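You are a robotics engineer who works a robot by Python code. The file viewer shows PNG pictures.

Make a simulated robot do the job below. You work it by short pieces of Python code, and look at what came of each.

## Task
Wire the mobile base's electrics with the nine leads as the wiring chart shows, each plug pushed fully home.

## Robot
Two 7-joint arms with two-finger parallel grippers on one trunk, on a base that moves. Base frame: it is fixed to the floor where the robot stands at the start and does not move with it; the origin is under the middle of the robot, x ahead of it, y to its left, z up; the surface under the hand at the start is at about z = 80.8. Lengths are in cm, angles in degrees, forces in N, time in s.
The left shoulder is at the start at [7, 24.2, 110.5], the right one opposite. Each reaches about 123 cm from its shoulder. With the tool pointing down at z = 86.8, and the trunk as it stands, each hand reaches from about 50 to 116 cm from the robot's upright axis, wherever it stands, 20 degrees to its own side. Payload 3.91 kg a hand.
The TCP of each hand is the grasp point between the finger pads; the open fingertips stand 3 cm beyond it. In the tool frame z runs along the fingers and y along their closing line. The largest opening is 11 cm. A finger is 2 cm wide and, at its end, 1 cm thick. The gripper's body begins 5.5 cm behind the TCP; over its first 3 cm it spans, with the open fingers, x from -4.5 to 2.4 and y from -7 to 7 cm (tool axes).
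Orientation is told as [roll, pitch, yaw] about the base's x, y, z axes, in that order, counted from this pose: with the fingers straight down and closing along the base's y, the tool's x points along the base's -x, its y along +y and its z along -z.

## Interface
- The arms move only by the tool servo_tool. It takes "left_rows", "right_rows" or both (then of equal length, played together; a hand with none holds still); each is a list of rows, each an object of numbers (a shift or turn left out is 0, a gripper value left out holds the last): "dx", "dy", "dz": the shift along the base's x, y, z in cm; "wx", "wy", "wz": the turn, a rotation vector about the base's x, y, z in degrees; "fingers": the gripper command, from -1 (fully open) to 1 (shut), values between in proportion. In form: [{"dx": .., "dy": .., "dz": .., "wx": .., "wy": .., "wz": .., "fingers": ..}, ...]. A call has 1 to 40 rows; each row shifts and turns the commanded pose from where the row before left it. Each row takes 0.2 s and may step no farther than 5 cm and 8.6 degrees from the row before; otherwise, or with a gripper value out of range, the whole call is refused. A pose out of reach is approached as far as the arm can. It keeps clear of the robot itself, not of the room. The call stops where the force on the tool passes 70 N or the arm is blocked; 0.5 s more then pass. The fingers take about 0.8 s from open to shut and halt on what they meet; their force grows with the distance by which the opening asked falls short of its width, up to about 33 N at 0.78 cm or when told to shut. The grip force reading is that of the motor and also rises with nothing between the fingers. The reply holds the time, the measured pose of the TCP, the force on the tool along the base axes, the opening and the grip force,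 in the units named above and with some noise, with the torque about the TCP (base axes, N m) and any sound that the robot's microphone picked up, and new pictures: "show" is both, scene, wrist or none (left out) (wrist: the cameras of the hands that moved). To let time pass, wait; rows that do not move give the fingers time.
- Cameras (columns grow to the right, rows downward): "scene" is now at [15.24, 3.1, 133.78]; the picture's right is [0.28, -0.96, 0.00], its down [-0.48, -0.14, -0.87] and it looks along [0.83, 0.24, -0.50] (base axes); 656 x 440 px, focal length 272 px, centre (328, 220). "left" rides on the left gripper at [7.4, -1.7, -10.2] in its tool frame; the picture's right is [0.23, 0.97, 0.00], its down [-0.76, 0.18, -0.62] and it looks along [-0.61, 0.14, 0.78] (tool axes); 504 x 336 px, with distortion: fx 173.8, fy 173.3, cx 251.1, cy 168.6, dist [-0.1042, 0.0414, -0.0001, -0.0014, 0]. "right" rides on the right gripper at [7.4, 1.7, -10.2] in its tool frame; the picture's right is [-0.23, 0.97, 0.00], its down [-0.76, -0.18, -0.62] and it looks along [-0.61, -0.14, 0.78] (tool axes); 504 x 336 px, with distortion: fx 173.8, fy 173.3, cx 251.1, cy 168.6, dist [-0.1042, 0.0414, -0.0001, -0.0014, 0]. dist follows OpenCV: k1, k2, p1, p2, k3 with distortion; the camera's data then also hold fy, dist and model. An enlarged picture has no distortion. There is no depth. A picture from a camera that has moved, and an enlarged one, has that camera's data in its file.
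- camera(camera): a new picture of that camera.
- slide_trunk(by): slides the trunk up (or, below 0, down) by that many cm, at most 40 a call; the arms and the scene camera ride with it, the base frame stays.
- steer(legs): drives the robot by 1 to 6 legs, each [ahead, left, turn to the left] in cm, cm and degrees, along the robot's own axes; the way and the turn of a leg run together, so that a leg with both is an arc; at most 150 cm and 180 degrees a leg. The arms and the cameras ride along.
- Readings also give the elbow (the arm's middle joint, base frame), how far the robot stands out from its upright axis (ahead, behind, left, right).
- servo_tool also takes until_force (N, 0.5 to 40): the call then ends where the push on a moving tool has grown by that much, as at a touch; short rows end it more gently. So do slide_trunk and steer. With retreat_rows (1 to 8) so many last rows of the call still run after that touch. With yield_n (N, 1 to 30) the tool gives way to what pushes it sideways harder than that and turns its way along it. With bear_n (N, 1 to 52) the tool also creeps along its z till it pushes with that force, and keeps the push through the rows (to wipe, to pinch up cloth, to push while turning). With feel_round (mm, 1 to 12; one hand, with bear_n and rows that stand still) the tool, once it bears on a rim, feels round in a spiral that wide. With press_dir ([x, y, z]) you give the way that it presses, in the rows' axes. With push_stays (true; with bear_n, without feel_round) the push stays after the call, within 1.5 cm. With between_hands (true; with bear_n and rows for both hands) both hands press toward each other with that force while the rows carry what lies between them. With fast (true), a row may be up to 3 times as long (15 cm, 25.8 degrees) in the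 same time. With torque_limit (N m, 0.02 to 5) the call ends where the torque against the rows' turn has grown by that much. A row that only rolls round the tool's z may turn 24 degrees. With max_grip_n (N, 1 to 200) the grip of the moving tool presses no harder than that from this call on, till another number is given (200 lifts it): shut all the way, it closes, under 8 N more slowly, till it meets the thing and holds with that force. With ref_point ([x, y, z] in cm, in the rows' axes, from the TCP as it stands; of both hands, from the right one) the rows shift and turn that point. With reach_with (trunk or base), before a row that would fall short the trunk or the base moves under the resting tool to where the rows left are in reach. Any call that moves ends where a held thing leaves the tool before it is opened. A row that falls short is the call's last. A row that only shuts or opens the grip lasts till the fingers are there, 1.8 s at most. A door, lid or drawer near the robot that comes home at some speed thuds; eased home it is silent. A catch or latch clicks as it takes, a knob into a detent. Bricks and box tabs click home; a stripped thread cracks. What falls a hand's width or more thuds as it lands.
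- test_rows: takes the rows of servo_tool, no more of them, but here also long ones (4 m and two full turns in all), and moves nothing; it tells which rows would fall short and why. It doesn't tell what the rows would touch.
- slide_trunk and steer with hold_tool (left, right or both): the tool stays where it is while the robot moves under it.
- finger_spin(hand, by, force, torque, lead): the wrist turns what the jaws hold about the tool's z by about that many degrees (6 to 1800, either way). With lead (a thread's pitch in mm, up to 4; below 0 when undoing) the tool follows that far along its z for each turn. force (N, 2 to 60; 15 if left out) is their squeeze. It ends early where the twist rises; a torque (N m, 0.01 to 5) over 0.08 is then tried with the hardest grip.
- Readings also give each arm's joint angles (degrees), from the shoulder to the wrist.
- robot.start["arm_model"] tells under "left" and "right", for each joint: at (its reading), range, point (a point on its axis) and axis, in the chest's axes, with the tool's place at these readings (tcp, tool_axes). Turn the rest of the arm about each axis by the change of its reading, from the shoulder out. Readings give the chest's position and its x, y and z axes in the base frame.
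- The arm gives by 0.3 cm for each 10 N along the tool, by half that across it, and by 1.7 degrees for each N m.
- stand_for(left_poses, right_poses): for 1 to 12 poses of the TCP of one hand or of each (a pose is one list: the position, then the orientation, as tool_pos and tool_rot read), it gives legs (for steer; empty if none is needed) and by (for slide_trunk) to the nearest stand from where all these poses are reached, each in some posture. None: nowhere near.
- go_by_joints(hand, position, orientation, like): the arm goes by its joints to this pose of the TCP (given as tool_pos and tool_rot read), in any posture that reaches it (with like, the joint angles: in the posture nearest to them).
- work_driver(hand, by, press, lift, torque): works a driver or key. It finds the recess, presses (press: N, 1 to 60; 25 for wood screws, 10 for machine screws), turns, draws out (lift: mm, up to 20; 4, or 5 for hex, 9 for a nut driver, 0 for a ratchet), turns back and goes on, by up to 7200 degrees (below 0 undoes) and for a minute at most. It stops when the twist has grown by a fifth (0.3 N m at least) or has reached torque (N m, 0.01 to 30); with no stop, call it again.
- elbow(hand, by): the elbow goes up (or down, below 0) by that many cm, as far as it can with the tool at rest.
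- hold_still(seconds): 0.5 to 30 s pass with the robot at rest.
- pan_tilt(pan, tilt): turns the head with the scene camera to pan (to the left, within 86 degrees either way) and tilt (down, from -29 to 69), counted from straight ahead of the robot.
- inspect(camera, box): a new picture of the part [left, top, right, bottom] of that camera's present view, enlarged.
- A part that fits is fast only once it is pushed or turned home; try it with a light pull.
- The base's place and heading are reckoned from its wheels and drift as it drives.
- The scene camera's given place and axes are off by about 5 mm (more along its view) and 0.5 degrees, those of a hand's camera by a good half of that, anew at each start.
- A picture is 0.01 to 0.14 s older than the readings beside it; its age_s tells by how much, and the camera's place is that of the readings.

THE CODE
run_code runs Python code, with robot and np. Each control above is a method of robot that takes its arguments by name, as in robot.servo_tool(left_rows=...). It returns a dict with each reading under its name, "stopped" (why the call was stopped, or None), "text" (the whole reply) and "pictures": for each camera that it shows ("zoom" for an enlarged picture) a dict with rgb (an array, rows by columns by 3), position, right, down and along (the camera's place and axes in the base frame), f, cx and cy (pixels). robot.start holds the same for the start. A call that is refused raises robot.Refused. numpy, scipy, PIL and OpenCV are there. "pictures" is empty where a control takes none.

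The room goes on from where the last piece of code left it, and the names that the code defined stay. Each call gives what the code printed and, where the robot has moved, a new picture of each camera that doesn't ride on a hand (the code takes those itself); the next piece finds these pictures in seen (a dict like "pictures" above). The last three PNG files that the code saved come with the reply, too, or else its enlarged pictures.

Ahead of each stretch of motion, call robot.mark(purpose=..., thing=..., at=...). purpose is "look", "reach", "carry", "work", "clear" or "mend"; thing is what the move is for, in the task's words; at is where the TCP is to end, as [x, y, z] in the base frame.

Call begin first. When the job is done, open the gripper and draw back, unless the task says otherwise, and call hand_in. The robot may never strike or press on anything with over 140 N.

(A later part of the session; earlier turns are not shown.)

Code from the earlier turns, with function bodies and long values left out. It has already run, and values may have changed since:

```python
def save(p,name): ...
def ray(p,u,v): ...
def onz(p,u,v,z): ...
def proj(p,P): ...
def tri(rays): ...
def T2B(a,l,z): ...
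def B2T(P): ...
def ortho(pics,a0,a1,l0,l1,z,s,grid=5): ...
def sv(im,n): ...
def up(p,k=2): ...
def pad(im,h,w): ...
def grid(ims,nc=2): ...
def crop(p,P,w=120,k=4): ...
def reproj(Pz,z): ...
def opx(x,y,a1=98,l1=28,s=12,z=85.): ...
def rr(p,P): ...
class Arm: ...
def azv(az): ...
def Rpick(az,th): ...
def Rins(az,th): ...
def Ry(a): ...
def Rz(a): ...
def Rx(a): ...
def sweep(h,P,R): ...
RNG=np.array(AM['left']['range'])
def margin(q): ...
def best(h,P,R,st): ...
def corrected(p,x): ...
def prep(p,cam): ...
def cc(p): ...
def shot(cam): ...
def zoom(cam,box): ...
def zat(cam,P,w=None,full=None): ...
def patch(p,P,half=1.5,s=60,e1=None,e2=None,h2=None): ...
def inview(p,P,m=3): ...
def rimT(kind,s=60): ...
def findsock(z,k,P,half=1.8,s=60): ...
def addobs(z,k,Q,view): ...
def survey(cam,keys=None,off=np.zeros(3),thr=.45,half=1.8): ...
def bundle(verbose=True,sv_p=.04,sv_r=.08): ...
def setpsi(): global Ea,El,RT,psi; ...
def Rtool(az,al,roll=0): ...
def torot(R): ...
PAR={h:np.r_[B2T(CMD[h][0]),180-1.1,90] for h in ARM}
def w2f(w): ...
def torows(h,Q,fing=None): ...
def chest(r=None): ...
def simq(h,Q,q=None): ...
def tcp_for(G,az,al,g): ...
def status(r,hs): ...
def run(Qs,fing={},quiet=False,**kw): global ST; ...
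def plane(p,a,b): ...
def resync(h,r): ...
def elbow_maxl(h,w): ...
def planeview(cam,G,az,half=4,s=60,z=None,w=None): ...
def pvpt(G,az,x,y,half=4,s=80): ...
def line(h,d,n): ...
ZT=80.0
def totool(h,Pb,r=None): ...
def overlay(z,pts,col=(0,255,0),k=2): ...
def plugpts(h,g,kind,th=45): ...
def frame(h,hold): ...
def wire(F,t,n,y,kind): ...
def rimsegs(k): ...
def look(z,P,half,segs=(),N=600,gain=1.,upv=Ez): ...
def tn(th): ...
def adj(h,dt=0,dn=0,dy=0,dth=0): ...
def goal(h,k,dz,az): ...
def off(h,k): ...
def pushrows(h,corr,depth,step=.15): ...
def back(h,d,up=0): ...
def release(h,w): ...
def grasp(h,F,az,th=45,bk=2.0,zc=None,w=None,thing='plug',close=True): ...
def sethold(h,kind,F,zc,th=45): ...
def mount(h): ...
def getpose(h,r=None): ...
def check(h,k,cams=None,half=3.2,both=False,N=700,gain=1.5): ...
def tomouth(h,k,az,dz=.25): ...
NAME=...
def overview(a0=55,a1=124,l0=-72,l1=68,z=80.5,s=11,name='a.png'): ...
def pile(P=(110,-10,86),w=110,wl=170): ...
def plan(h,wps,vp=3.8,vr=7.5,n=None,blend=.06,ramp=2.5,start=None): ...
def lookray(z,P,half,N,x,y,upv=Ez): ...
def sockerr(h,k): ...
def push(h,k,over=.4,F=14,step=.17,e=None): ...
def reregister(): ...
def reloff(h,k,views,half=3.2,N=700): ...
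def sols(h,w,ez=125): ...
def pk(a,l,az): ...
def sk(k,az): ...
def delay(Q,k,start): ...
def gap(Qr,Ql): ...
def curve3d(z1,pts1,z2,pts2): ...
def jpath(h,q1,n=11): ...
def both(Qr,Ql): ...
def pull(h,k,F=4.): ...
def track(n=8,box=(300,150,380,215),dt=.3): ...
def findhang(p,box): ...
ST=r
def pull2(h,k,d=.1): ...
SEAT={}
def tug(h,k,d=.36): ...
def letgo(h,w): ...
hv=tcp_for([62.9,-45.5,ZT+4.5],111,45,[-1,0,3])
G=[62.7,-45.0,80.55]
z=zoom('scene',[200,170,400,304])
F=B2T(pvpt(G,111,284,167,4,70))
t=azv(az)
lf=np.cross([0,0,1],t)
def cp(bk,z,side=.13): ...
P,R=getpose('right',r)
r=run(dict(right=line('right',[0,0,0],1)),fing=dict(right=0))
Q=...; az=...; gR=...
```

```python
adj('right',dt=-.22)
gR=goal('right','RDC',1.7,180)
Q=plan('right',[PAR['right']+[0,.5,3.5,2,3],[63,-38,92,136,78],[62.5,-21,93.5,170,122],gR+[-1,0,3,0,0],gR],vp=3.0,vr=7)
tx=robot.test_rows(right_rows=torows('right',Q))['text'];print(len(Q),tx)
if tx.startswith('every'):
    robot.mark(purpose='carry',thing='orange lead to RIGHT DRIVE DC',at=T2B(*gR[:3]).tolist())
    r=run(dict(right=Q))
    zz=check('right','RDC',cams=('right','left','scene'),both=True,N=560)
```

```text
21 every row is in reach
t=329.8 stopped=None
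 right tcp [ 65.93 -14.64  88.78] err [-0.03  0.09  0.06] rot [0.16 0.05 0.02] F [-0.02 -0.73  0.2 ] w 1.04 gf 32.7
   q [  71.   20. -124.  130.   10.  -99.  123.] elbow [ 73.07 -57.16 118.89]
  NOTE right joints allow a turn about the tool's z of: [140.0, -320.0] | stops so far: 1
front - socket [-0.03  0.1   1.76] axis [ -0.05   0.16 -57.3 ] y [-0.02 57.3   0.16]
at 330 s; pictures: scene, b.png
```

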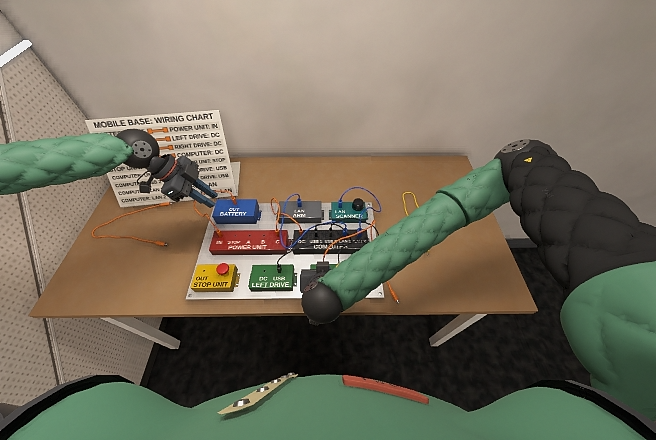

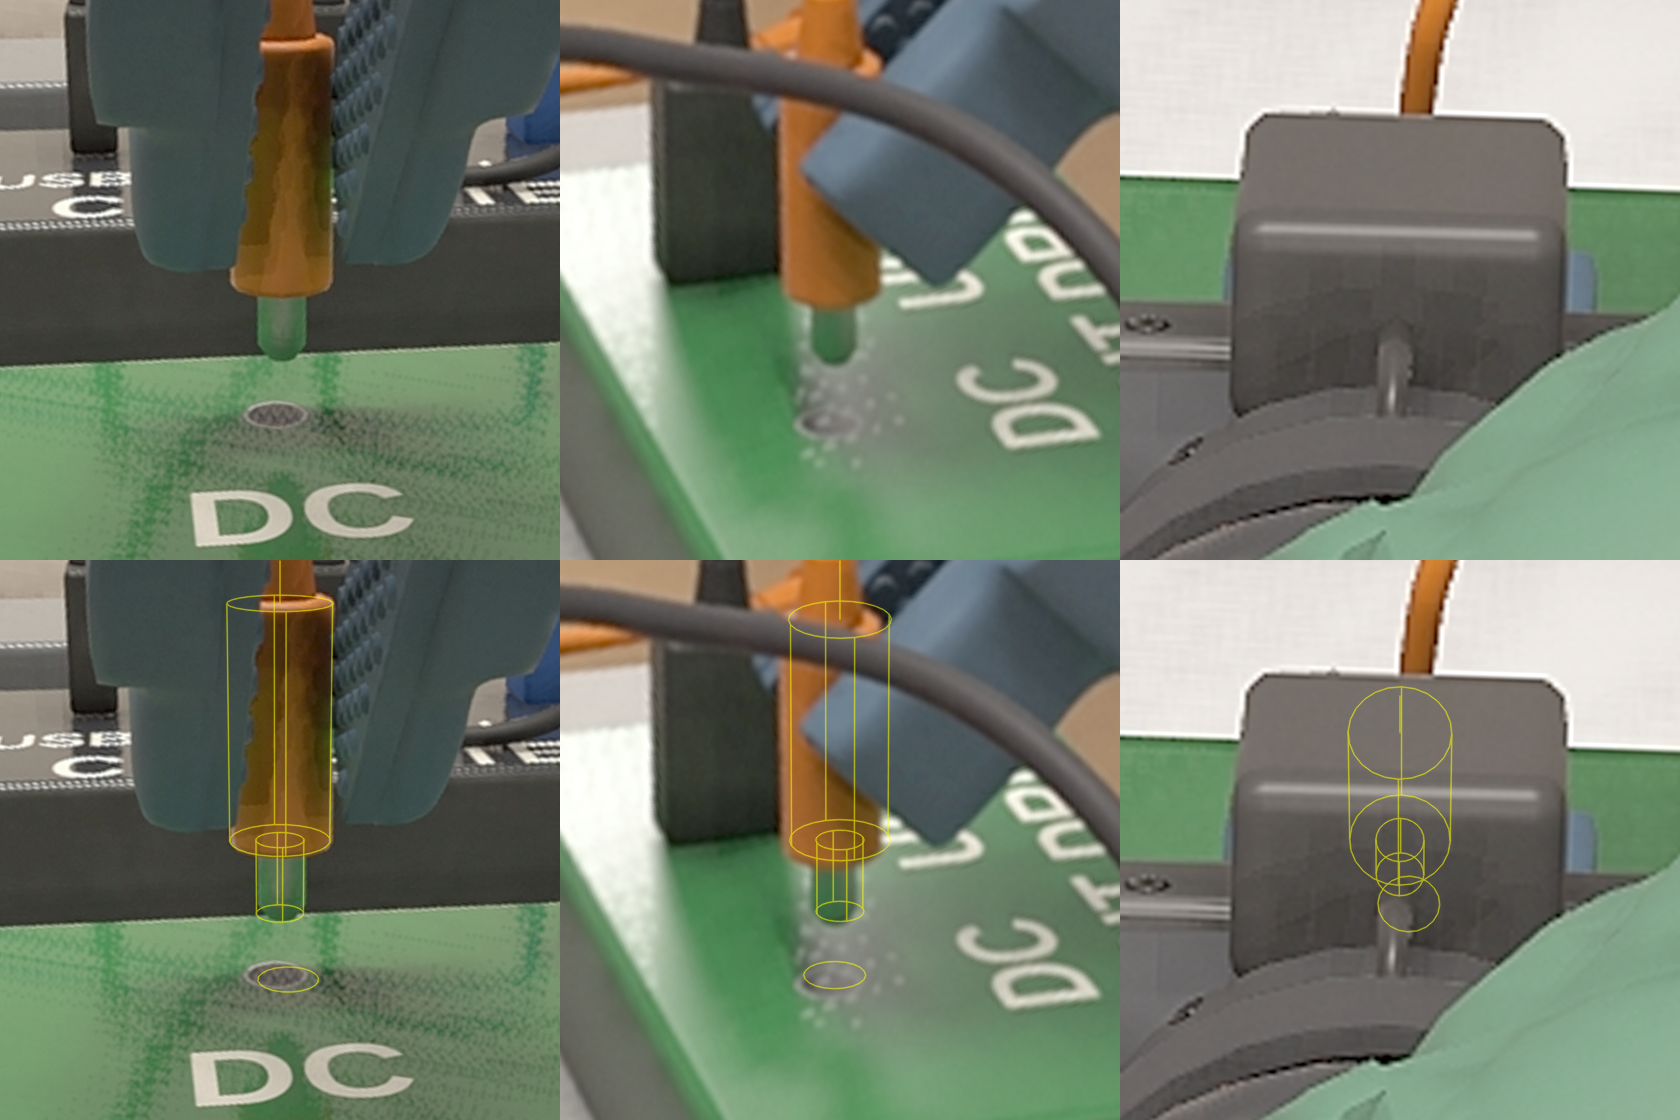

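```python
o=reloff('right','RDC',[(zz[0],281.5,275.5),(zz[1],274,266)],N=560);print(o)
r=push('right','RDC',e=np.r_[off('right','RDC')[:2]-o,0])
if 'snap' in r['text']: r=tug('right','RDC',d=.08)
zz=check('right','RDC',cams=('right','left'),both=True,half=2.4,N=500)
```

```text
[-0.11 -0.06]
offset [-0.11 -0.06  1.76]
t=333.2 stopped=stopped in row 12 (right hand): the force on the tool changed by as much as was asked; the commanded pose now lies on the row's line, as far along as the tool got
 right tcp [ 65.95 -14.73  87.1 ] err [-0.12 -0.06  0.53] rot [ 0.22 -0.42  0.02] F [1.03 1.25 1.4 ] w 1.00 gf 33.1
   q [  70.   20. -125.  129.    8.  -98.  124.] elbow [ 73.36 -56.99 117.87]
  NOTE right joints allow a turn about the tool's z of: [140.0, -320.0] | heard: snap | stops so far: 1 | stopped in row 12 (right hand): the force on the tool changed by as much as was asked; the commanded pose now lies on the row's line, as far along as the tool got
after push [0.01 0.01 0.09]
Traceback (most recent call last):
  File "code133", line 3, in <module>
    if 'snap' in r['text']: r=tug('right','RDC',d=.08)
                              ~~~^^^^^^^^^^^^^^^^^^^^^
  File "code125", line 6, in tug
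    print('pull force',B2T(r[h+'_mean force']),B2T(r[h+'_force']),'off',off(h,k),[l for l in r['text'].split('\n') if 'heard' in l]);return r
                           ~^^^^^^^^^^^^^^^^^
KeyError: 'right_mean force'
at 334 s; pictures: scene
```

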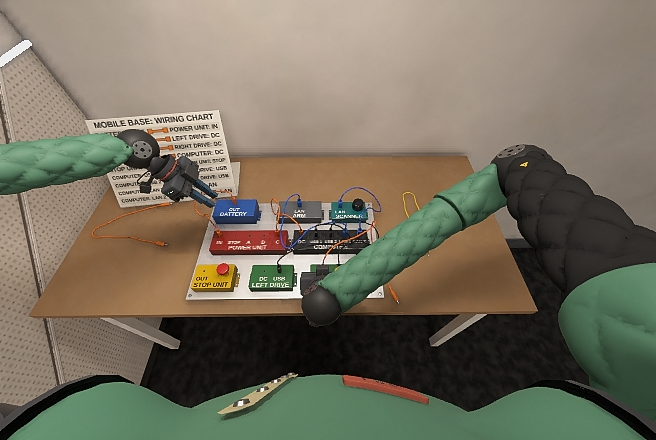

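```python
print(ST['text'][:1100]);print(PAR['right'],SEAT)
zz=check('right','RDC',cams=('right','left'),both=True,half=2.4,N=500)
```

```text
clock: 334.2
left_tool_pos: [73.73, 42.22, 100.96]
left_tool_rot: [0.0, -30.0, -70.2]
left_force: [-0.1, -0.3, 0.1]
left_ft_torque: [0.01, 0.0, 0.0]
left_gripper_width: 2.43
left_gripper_force: 0.1
left_joint angles: [84.8, 72.8, -106.8, 115.8, 103.7, -50.6, -54.5]
left_elbow: [26.3, 69.5, 135.04]
right_tool_pos: [67.31, 6.12, 87.04]
right_tool_rot: [-0.4, -44.9, 18.1]
right_force: [-0.8, 1.3, -4.2]
right_ft_torque: [-0.03, 0.09, 0.02]
right_gripper_width: 1.0
right_gripper_force: 32.7
right_joint angles: [69.8, 19.9, -124.8, 128.6, 9.0, -98.1, 123.4]
right_elbow: [87.1, -31.93, 118.04]
right joints allow a turn about the tool's z of: [140.0, -320.0]
trunk travel left (down, up): [-82.2, 11.8]
robot x, y, heading: [22.9, -9.48, 16.2]
stands out: [69.9, 27.0, 84.2, 48.5]
chest position: [23.85, -8.68, 137.62]
chest axes: [[0.9584, 0.2854, -0.0081], [-0.2855, 0.9584, -0.0035], [0.0067, 0.0057, 1.0]]
head pan, tilt: [0.1, 53.9]
stops so far: 1
[ 65.96 -14.72  87.18 180.02 135.42] {'right': np.float64(87.09629725495888)}
front - socket [-0.04  0.11 -0.12] axis [ -0.06  -0.21 -57.3 ] y [-0.09 57.3  -0.21]
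at 334 s; pictures: b.png
```

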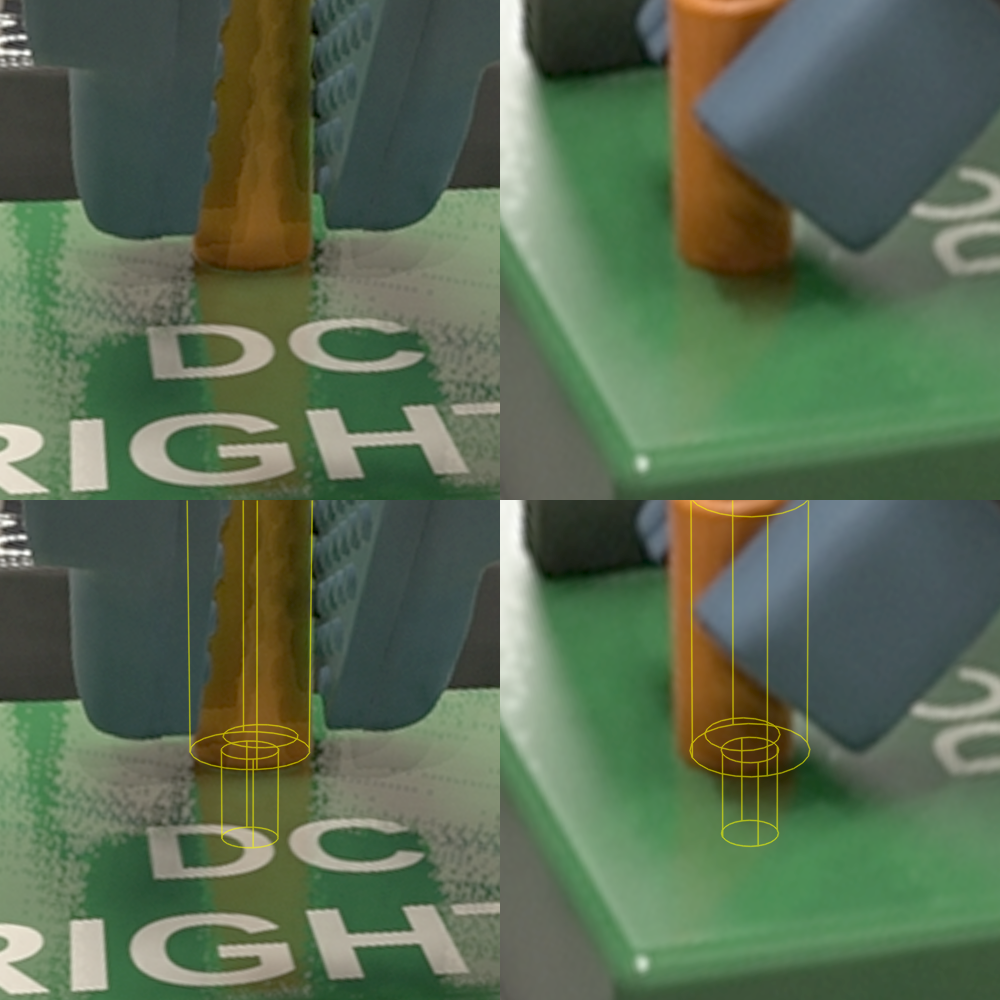

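```python
def tug(h,k,d=.1):
    P=B2T(getpose(h)[0]);SEAT[h]=P[2];f=B2T(ST[h+'_force'])
    dd=[f[0]*.012,f[1]*.012,P[2]+d-PAR[h][2]]
    r=run({h:np.vstack([line(h,dd,2)]+[line(h,dd,1)]*2)},quiet=True)
    print('pull force',B2T(r[h+'_force']),'off',off(h,k),[l for l in r['text'].split('\n') if 'heard' in l]);return r
robot.mark(purpose='clear',thing=NAME['RDC'],at=T2B(*back('right',4,3)[:3]).tolist())
r=run(dict(right=line('right',[0,0,-.2],1)),fing=dict(right=2.3),quiet=True)
overview(55,85,-55,-22,z=80.55,s=22)
zz=check('right','RDC',cams=('right',),both=False,half=2,N=400)
sv(up(shot('right'),2),'c.png')
```

```text
front - socket [-0.04 -0.07 -0.13] axis [ -0.08  -0.24 -57.3 ] y [-0.07 57.3  -0.24]
at 335 s; pictures: scene, a.png, b.png, c.png
```

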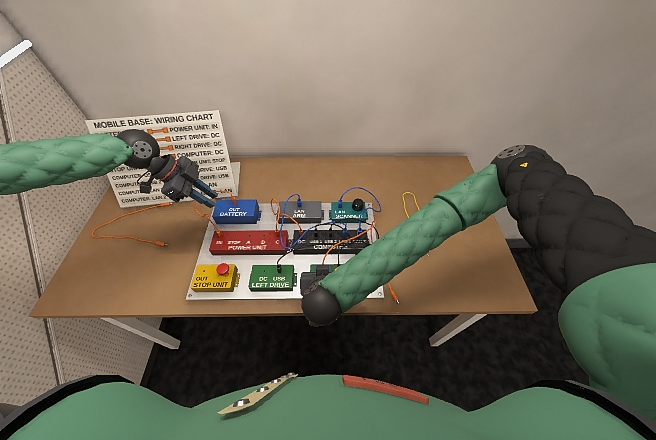

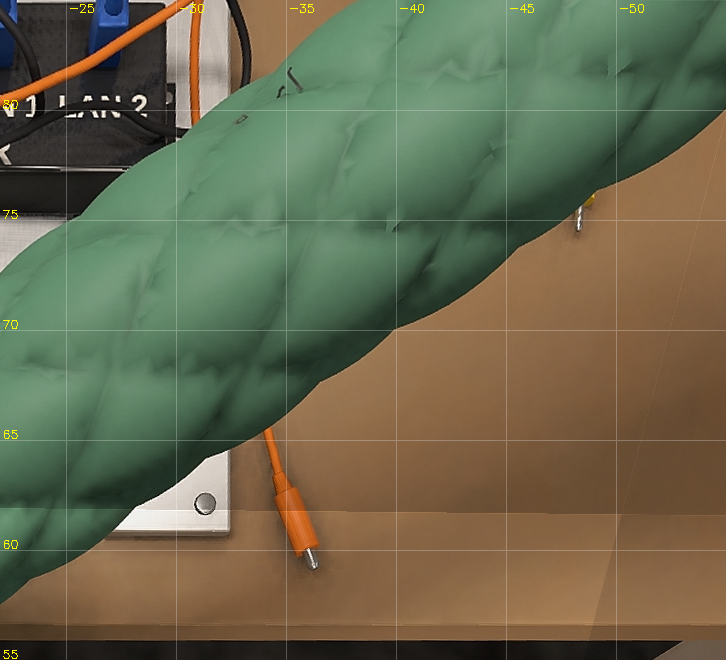

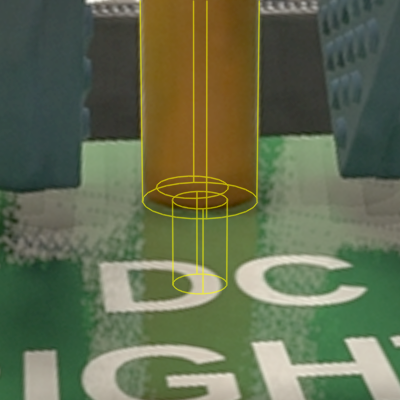

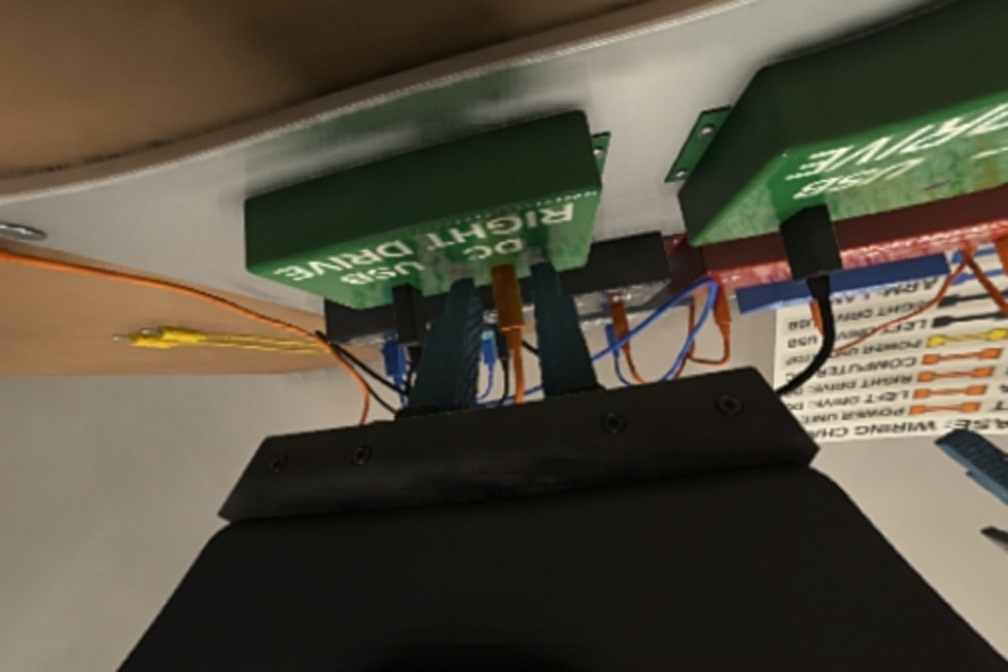

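```python
G=[61.3,-35.5,80.55]
hv=tcp_for([61.8,-35.35,ZT+4.5],200,45,[-1,0,3]);print(hv,sols('right',hv))
Q=plan('right',[back('right',4,2),[60.5,-23,96,186,112],[61,-34,95,197,68],hv])
tx=robot.test_rows(right_rows=torows('right',Q))['text'];print(len(Q),tx);print(simq('right',Q)[::2].round(0))
z=zat('left',T2B(73,-25,88),w=130);sv(look(z,T2B(73,-25,88),16,N=800),'a.png')
```

```text
[ 63.13 -34.87  87.33 200.    45.  ] [array([  76.87,   39.16, -118.37,  113.73,  -78.13,   87.04, -128.07,   67.3 ,  -72.76,  125.8 ]), array([  76.87,   39.16, -118.37,  113.73,  101.87,  -87.04,   51.93,   67.3 ,  -72.76,  125.8 ])]
17 every row is in reach
[[  70.   20. -125.  128.    9.  -98.  123.    0.   73.  -57.  118.]
 [  72.   22. -123.  135.   13.  -99.  122.    0.   73.  -58.  120.]
 [  76.   29. -121.  140.   25.  -91.  117.    0.   72.  -65.  124.]
 [  80.   37. -119.  142.   41.  -80.  106.    0.   69.  -71.  128.]
 [  84.   41. -120.  139.   58.  -72.   93.    0.   67.  -75.  132.]
 [  87.   44. -122.  135.   75.  -71.   77.    0.   66.  -76.  134.]
 [  87.   43. -123.  128.   90.  -74.   64.    0.   66.  -76.  134.]
 [  83.   39. -125.  118.  101.  -79.   54.    0.   69.  -73.  131.]
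 [  82.   37. -125.  114.  105.  -82.   51.    0.   69.  -71.  129.]]
at 335 s; pictures: scene, a.png
```

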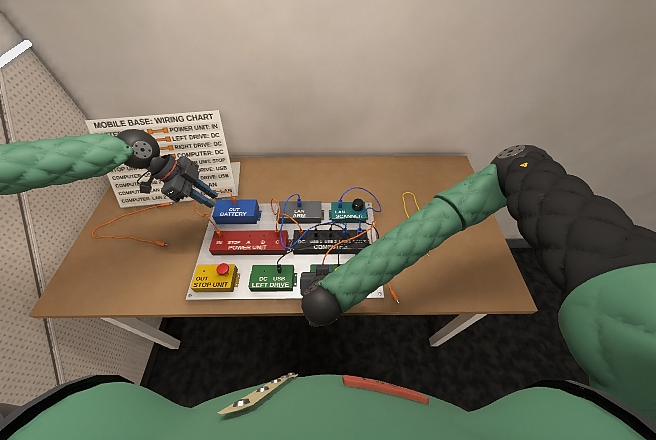

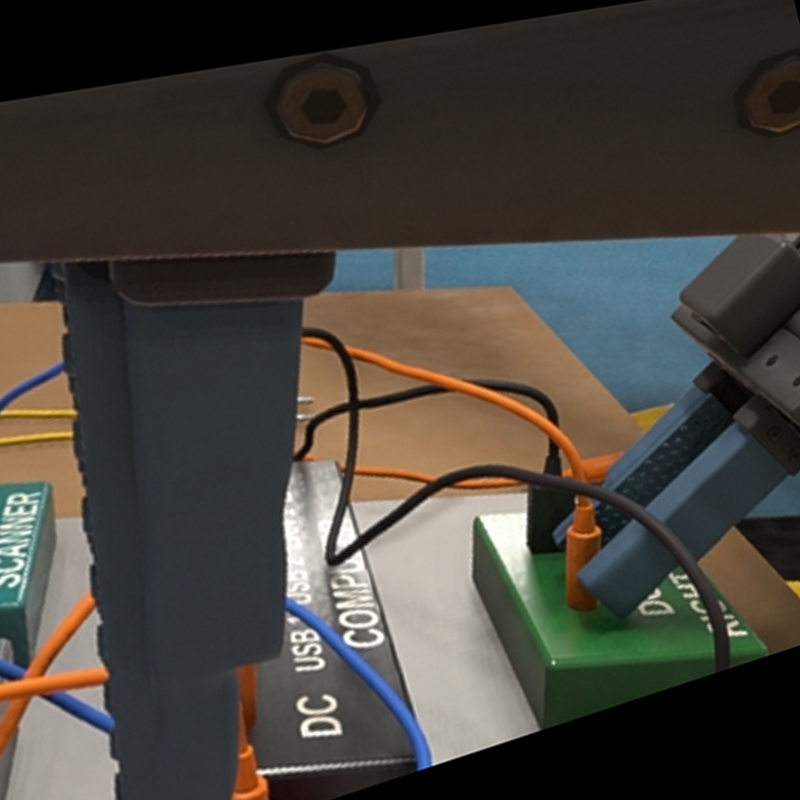

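```python
Q=plan('right',[back('right',3.5,1.5),[61.5,-23,94,186,110],[61.5,-34,93.5,197,68],hv])
tx=robot.test_rows(right_rows=torows('right',Q))['text'];print(len(Q),tx)
if tx.startswith('every'):
    robot.mark(purpose='reach',thing='orange plug for POWER UNIT B',at=T2B(*hv[:3]).tolist())
    r=run(dict(right=Q))
    sv(grid([planeview('right',G,200,4,70),planeview('scene',G,200,4,70)]),'a.png')
    z=zoom('scene',[260,190,460,324]);sv(z['rgb'],'b.png')
```

```text
17 every row is in reach
t=338.9 stopped=None
 right tcp [ 62.96 -34.84  87.23] err [-0.17  0.02 -0.1 ] rot [ 0.13  0.35 -0.04] F [ 0.32  0.   -0.3 ] w 2.34 gf 0.0
   q [  82.   37. -126.  115.  105.  -82.   51.] elbow [ 69.18 -71.12 129.24]
  NOTE right joints allow a turn about the tool's z of: [130.0, -220.0] | stops so far: 1
at 339 s; pictures: scene, a.png, b.png
```

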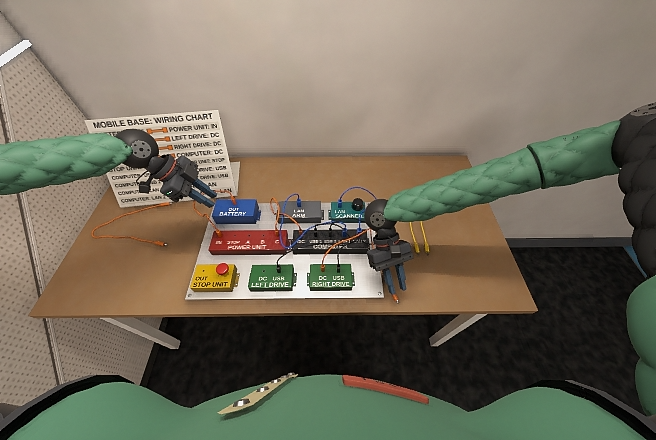

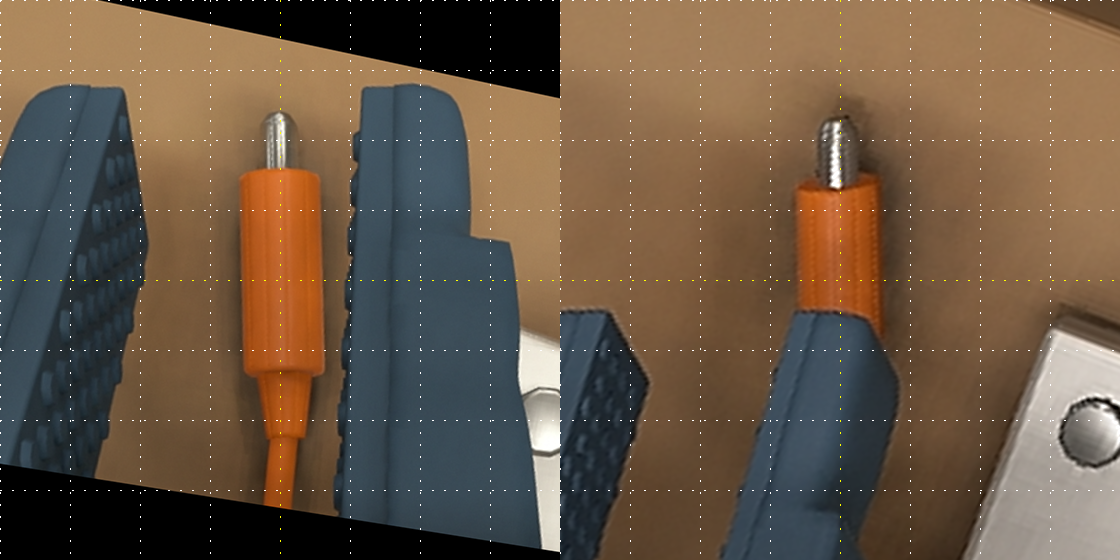

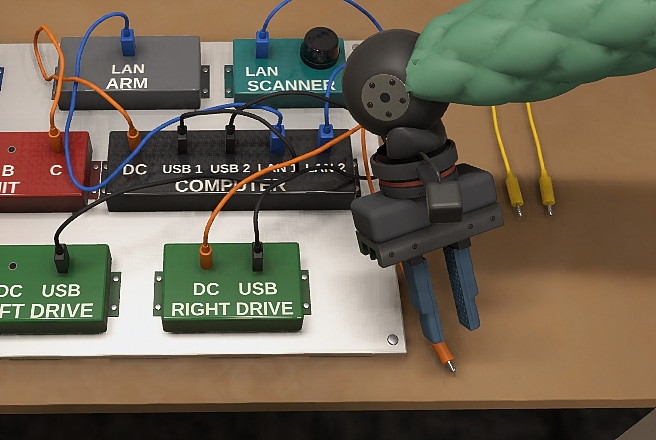

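```python
F=B2T(pvpt(G,200,280,172,4,70));print(F)
r=grasp('right',F,201.2,45,bk=1.9,w=1.9,thing='orange plug for POWER UNIT B')
sethold('right','dc',F,80.58,45)
zz=check('right',None,both=True,N=560)
gB=goal('right','B',1.7,168)
Q=plan('right',[PAR['right']+[0,0,5,0,5],[64,-30,101,195,85],[68,-8,104,178,122],gB+[-2,0,9,0,0],gB],vp=3.2,vr=7)
print(len(Q),robot.test_rows(right_rows=torows('right',Q))['text']);print(simq('right',Q)[::3].round(0))
```

```text
[ 59.85 -36.03  80.55]
t=341.8 stopped=stopped in row 6 (right hand): the force on the tool changed by as much as was asked; the commanded pose now lies on the row's line, as far along as the tool got
 right tcp [ 62.93 -34.89  82.8 ] err [ 0.   -0.04  0.22] rot [ 0.01  0.51 -0.06] F [-0.24 -0.76 -0.8 ] w 1.94 gf 0.0
   q [  79.   35. -126.  111.  102.  -81.   50.] elbow [ 69.71 -70.22 126.43]
  NOTE right joints allow a turn about the tool's z of: [130.0, -220.0] | stops so far: 1 | stopped in row 6 (right hand): the force on the tool changed by as much as was asked; the commanded pose now lies on the row's line, as far along as the tool got
corner [ 61.58 -35.4   79.98]
t=342.3 stopped=None
 right tcp [ 62.93 -34.92  82.8 ] err [ 0.   -0.03  0.  ] rot [0.13 0.13 0.  ] F [0.06 0.51 1.1 ] w 1.01 gf 32.5
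   q [  79.   35. -126.  111.  102.  -81.   50.] elbow [ 69.51 -70.12 126.28]
  NOTE right joints allow a turn about the tool's z of: [130.0, -220.0] | stops so far: 1
hold [0.71 0.05 3.89]
25 every row is in reach
[[  79.   35. -126.  111.  103.  -81.   50.    0.   70.  -70.  126.]
 [  85.   39. -124.  122.   96.  -77.   58.    0.   68.  -73.  132.]
 [  91.   43. -121.  133.   82.  -71.   72.    0.   67.  -76.  137.]
 [  92.   37. -117.  138.   67.  -72.   93.    0.   70.  -71.  138.]
 [  90.   25. -114.  136.   54.  -81.  113.    0.   76.  -61.  136.]
 [  89.   12. -113.  130.   46.  -92.  126.    0.   79.  -49.  135.]
 [  86.    3. -114.  118.   43.  -96.  130.    0.   80.  -41.  132.]
 [  82.   -3. -118.  107.   39.  -96.  132.    0.   79.  -35.  129.]
 [  79.   -4. -121.  102.   36.  -93.  132.    0.   78.  -35.  126.]]
at 342 s; pictures: scene, b.png
```

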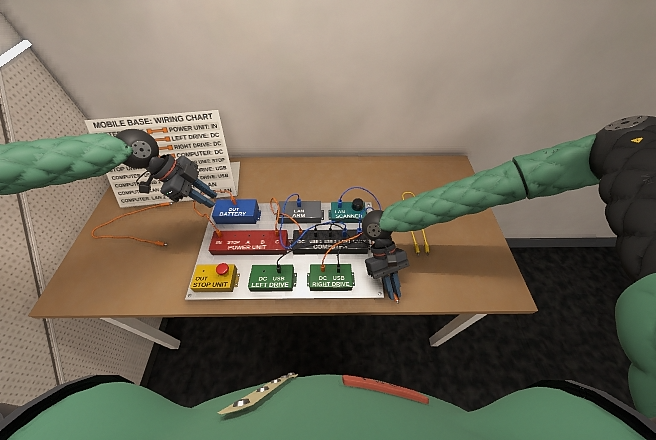

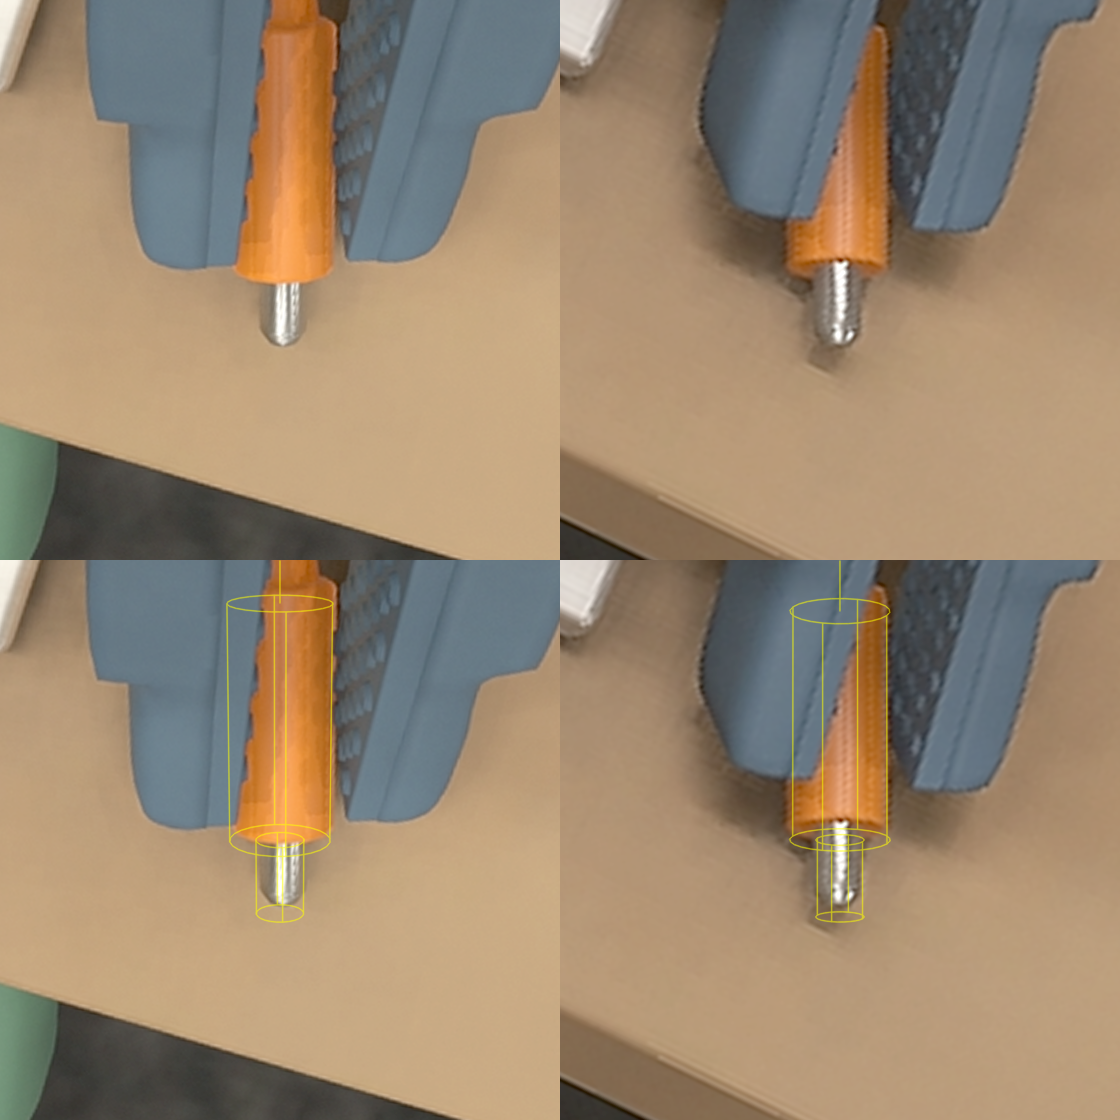

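```python
adj('right',dt=-.16)
gB=goal('right','B',1.7,168)
Q=plan('right',[PAR['right']+[0,0,5,0,5],[64,-30,101,195,85],[68,-8,104,178,122],gB+[-2,0,9,0,0],gB],vp=3.2,vr=7)
robot.mark(purpose='carry',thing='orange lead to POWER UNIT B',at=T2B(*gB[:3]).tolist())
r=run(dict(right=Q))
zz=check('right','B',cams=('right','left'),both=True,N=560)
sv(up(shot('left'),2),'c.png')
```

```text
t=347.8 stopped=None
 right tcp [78.01  4.79 89.11] err [-0.04 -0.04 -0.02] rot [-0.22  0.12  0.11] F [ 0.6   0.23 -0.4 ] w 1.03 gf 32.9
   q [  79.   -3. -120.  103.   35.  -94.  132.] elbow [ 78.39 -35.36 125.53]
  NOTE right joints allow a turn about the tool's z of: [110.0, -320.0] | stops so far: 1
front - socket [-0.04 -0.05  1.68] axis [ -0.12  -0.22 -57.3 ] y [11.8  56.07 -0.24]
at 348 s; pictures: scene, b.png, c.png
```

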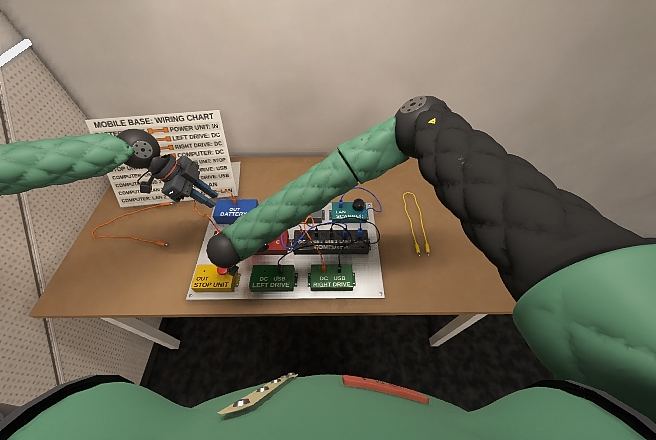

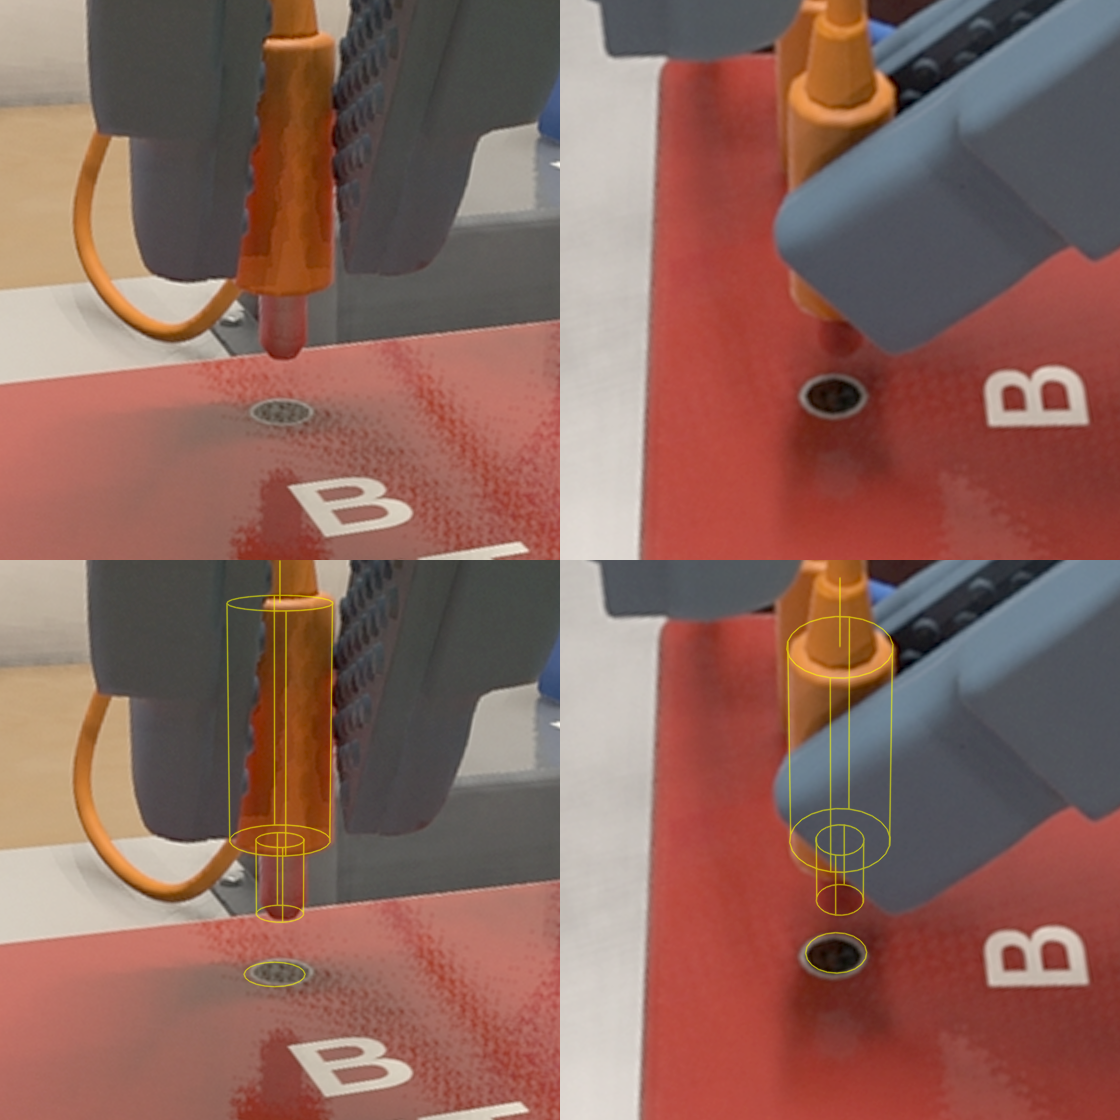

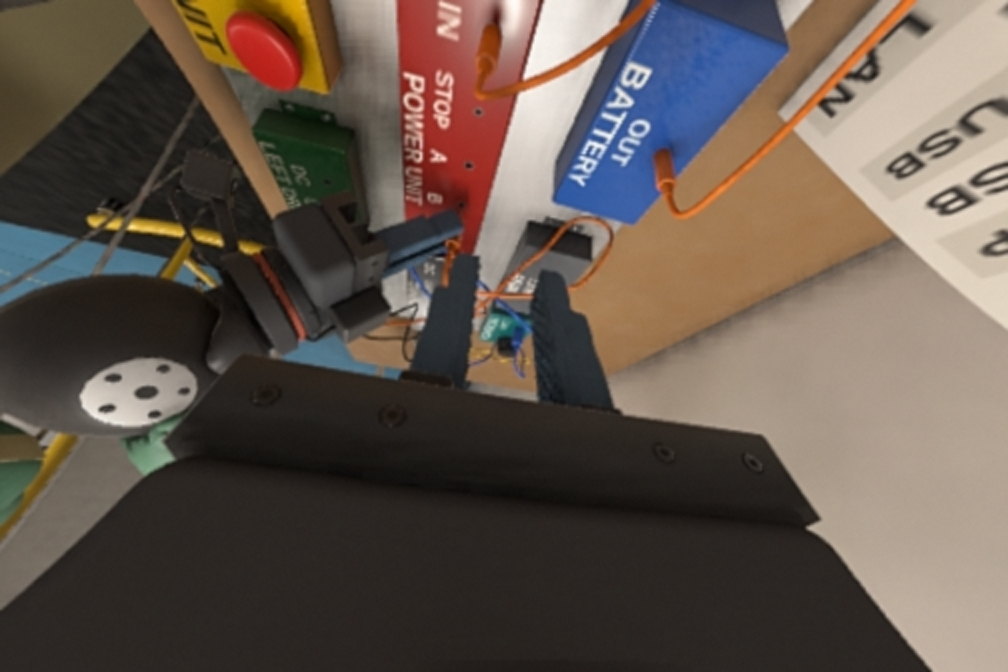

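```python
o=reloff('right','B',[(zz[0],284,282),(zz[1],281,273)],N=560);print(o)
r=push('right','B',e=np.r_[off('right','B')[:2]-o,0])
if 'snap' in r['text']: r=tug('right','B',d=.08)
zz=check('right','B',cams=('right','left'),both=True,half=2.4,N=500)
```

```text
[-0.09  0.01]
offset [-0.09  0.01  1.68]
t=350.4 stopped=None
 right tcp [77.97  4.93 87.39] err [-0.18  0.11  0.34] rot [-0.49 -0.22 -0.  ] F [-1.06 -1.34 11.  ] w 1.03 gf 32.9
   q [  78.   -4. -121.  102.   33.  -93.  132.] elbow [ 77.84 -34.76 124.08]
  NOTE right joints allow a turn about the tool's z of: [110.0, -320.0] | heard: snap | stops so far: 1
after push [-0.07  0.08 -0.03]
pull force [ 1.3  2.1 -2.5] off [0.06 0.08 0.03] []
front - socket [0.06 0.08 0.03] axis [ -0.13  -0.06 -57.3 ] y [11.59 56.12 -0.09]
at 351 s; pictures: scene, b.png
```

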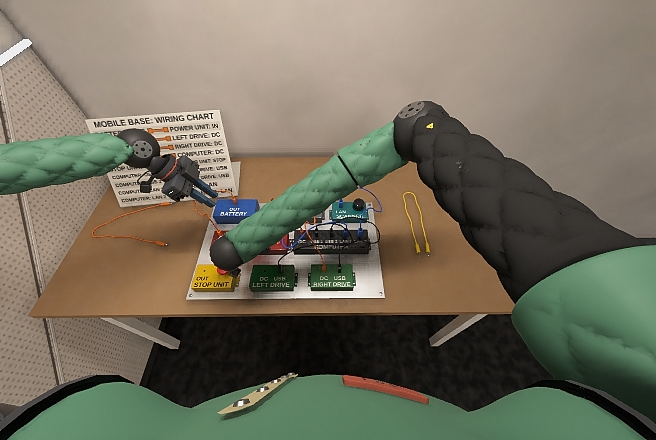

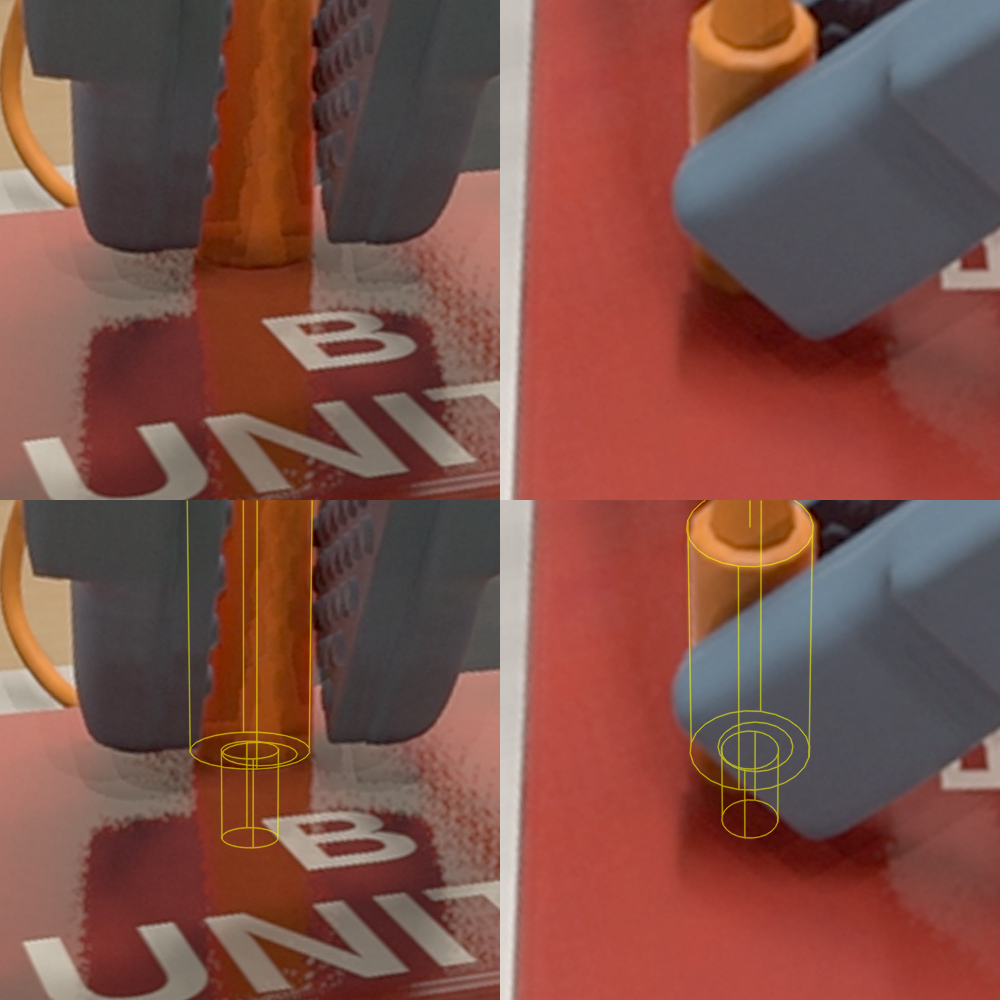

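```python
robot.mark(purpose='clear',thing=NAME['B'],at=T2B(*back('right',4,3)[:3]).tolist())
r=run(dict(right=line('right',[0,0,-.2],1)),fing=dict(right=2.3),quiet=True)
a=overview(60,108,-60,-30,z=80.55,s=16);b=overview(60,108,20,70,z=80.55,s=16)
sv(np.hstack([b,a]),'a.png')
zz=check('right','B',cams=('right',),both=False,half=2,N=400)
for az,al in ((180,45),(180,55)):
    w=tcp_for([77.5,-45,80],az,al,[-1,0,3]);print(az,al,sols('left',w),sols('right',w))
print(RNG, ST['left_joint angles'])
```

```text
front - socket [ 0.   -0.03 -0.14] axis [  0.27  -0.14 -57.3 ] y [12.13 56.   -0.08]
180 45 [array([  78.6 ,  -11.77, -126.8 ,   59.15,  -38.04,   76.05, -125.98,   77.14,   -6.58,  124.48]), array([  78.6 ,  -11.77, -126.8 ,   59.15,  141.96,  -76.05,   54.02,   77.14,   -6.58,  124.48])] [array([  75.71,   42.84, -115.39,   90.46,  -68.76,   86.69, -138.96,   65.23,  -75.15,  125.57]), array([  75.71,   42.84, -115.39,   90.46,  111.24,  -86.69,   41.04,   65.23,  -75.15,  125.57])]
180 55 [array([  79.67,   -9.19, -123.32,   66.63,  -50.64,   69.17, -117.83,   78.  ,   -4.35,  125.49]), array([  79.67,   -9.19, -123.32,   66.63,  129.36,  -69.17,   62.17,   78.  ,   -4.35,  125.49])] [array([  73.98,   46.77, -111.12,   96.66,  -78.54,   81.62, -134.38,   62.59,  -77.82,  125.29]), array([  73.98,   46.77, -111.12,   96.66,  101.46,  -81.62,   45.62,   62.59,  -77.82,  125.29])]
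[[ -66.  170.]
 [ -23.  147.]
 [-147.  147.]
 [   2.  144.]
 [-164.  164.]
 [-115.  115.]
 [-172.  172.]] [84.5, 72.8, -106.2, 116.0, 103.4, -50.8, -54.0]
at 352 s; pictures: scene, a.png, b.png
```

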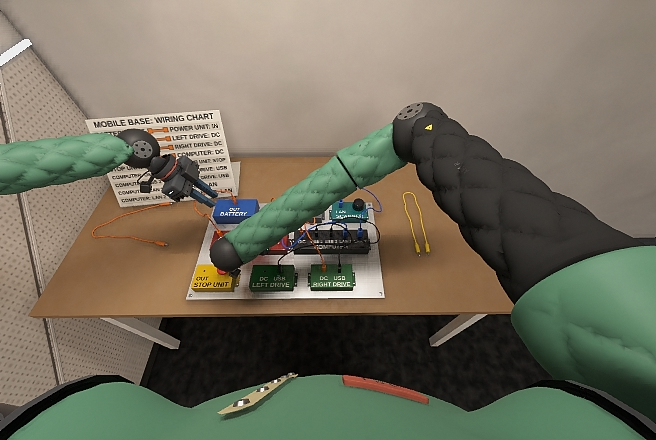

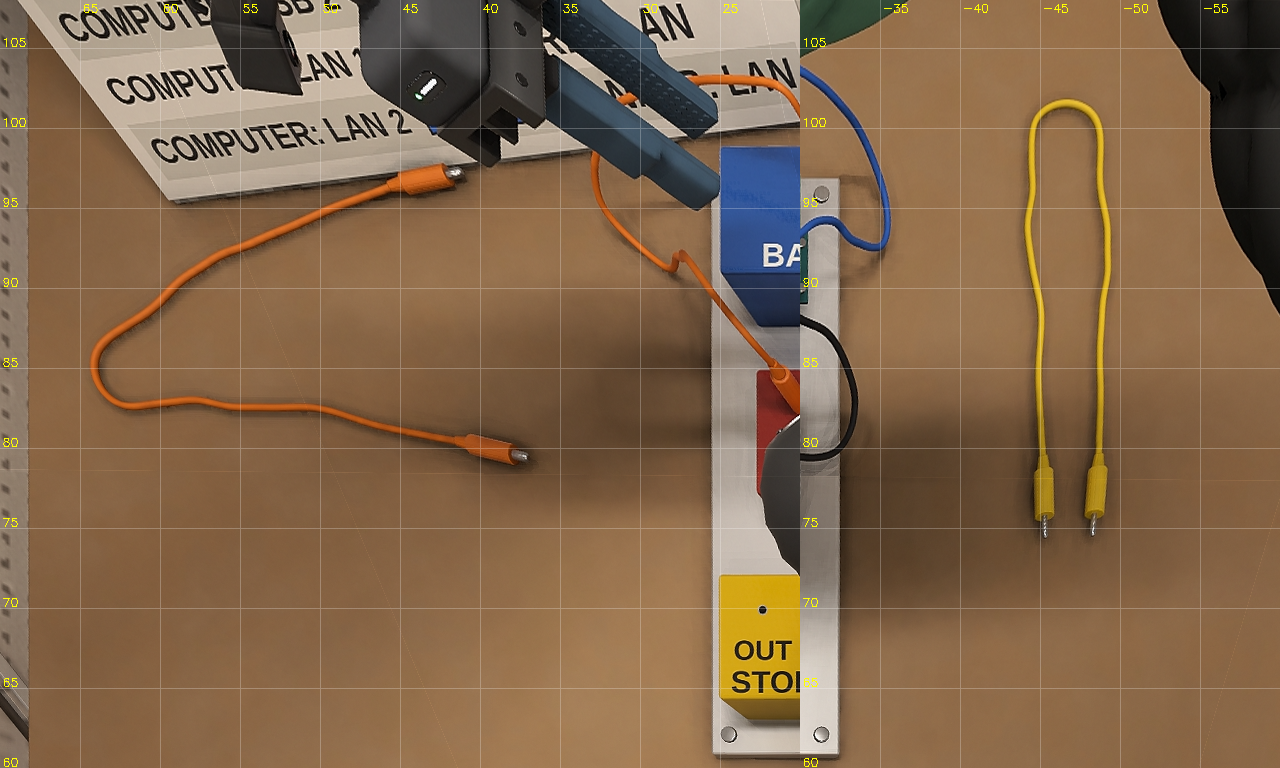

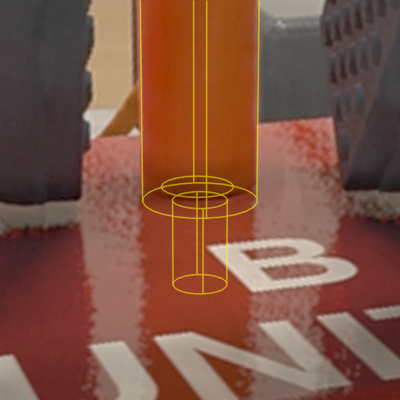

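```python
G=[77.3,-48.55,80.55]
hv=tcp_for([77.9,-48.6,ZT+4.5],175,45,[-1,0,3])
Q=plan('right',[back('right',4,3),[72,2,105,168,122],[76,-40,105,173,62],hv])
tx=robot.test_rows(right_rows=torows('right',Q))['text'];print(len(Q),tx);print(simq('right',Q)[::4].round(0))
if tx.startswith('every'):
    robot.mark(purpose='reach',thing='yellow lead, plug for POWER UNIT STOP',at=T2B(*hv[:3]).tolist())
    r=run(dict(right=Q))
    sv(grid([planeview('right',G,175,4,70),planeview('scene',G,175,4,70)]),'a.png')
    z=zoom('scene',[190,170,410,318]);sv(z['rgb'],'b.png')
```

```text
24 every row is in reach
[[  78.   -3. -121.  102.   34.  -93.  132.    0.   78.  -35.  124.]
 [  84.    1. -111.  115.   46.  -97.  130.    0.   79.  -39.  130.]
 [  85.   19. -103.  125.   62.  -89.  118.    0.   78.  -55.  132.]
 [  84.   39. -101.  125.   82.  -81.   95.    0.   69.  -72.  132.]
 [  83.   53. -100.  118.  103.  -86.   69.    0.   60.  -82.  133.]
 [  76.   52. -104.  102.  108.  -91.   52.    0.   60.  -81.  128.]]
t=357.3 stopped=None
 right tcp [ 79.15 -48.85  87.4 ] err [-0.16 -0.13  0.07] rot [-0.13 -0.2   0.09] F [0.12 0.38 0.6 ] w 2.35 gf 0.0
   q [  72.   50. -105.   95.  109.  -93.   46.] elbow [ 59.76 -80.15 125.26]
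  NOTE right joints allow a turn about the tool's z of: [130.0, -220.0] | stops so far: 1
at 357 s; pictures: scene, a.png, b.png
```

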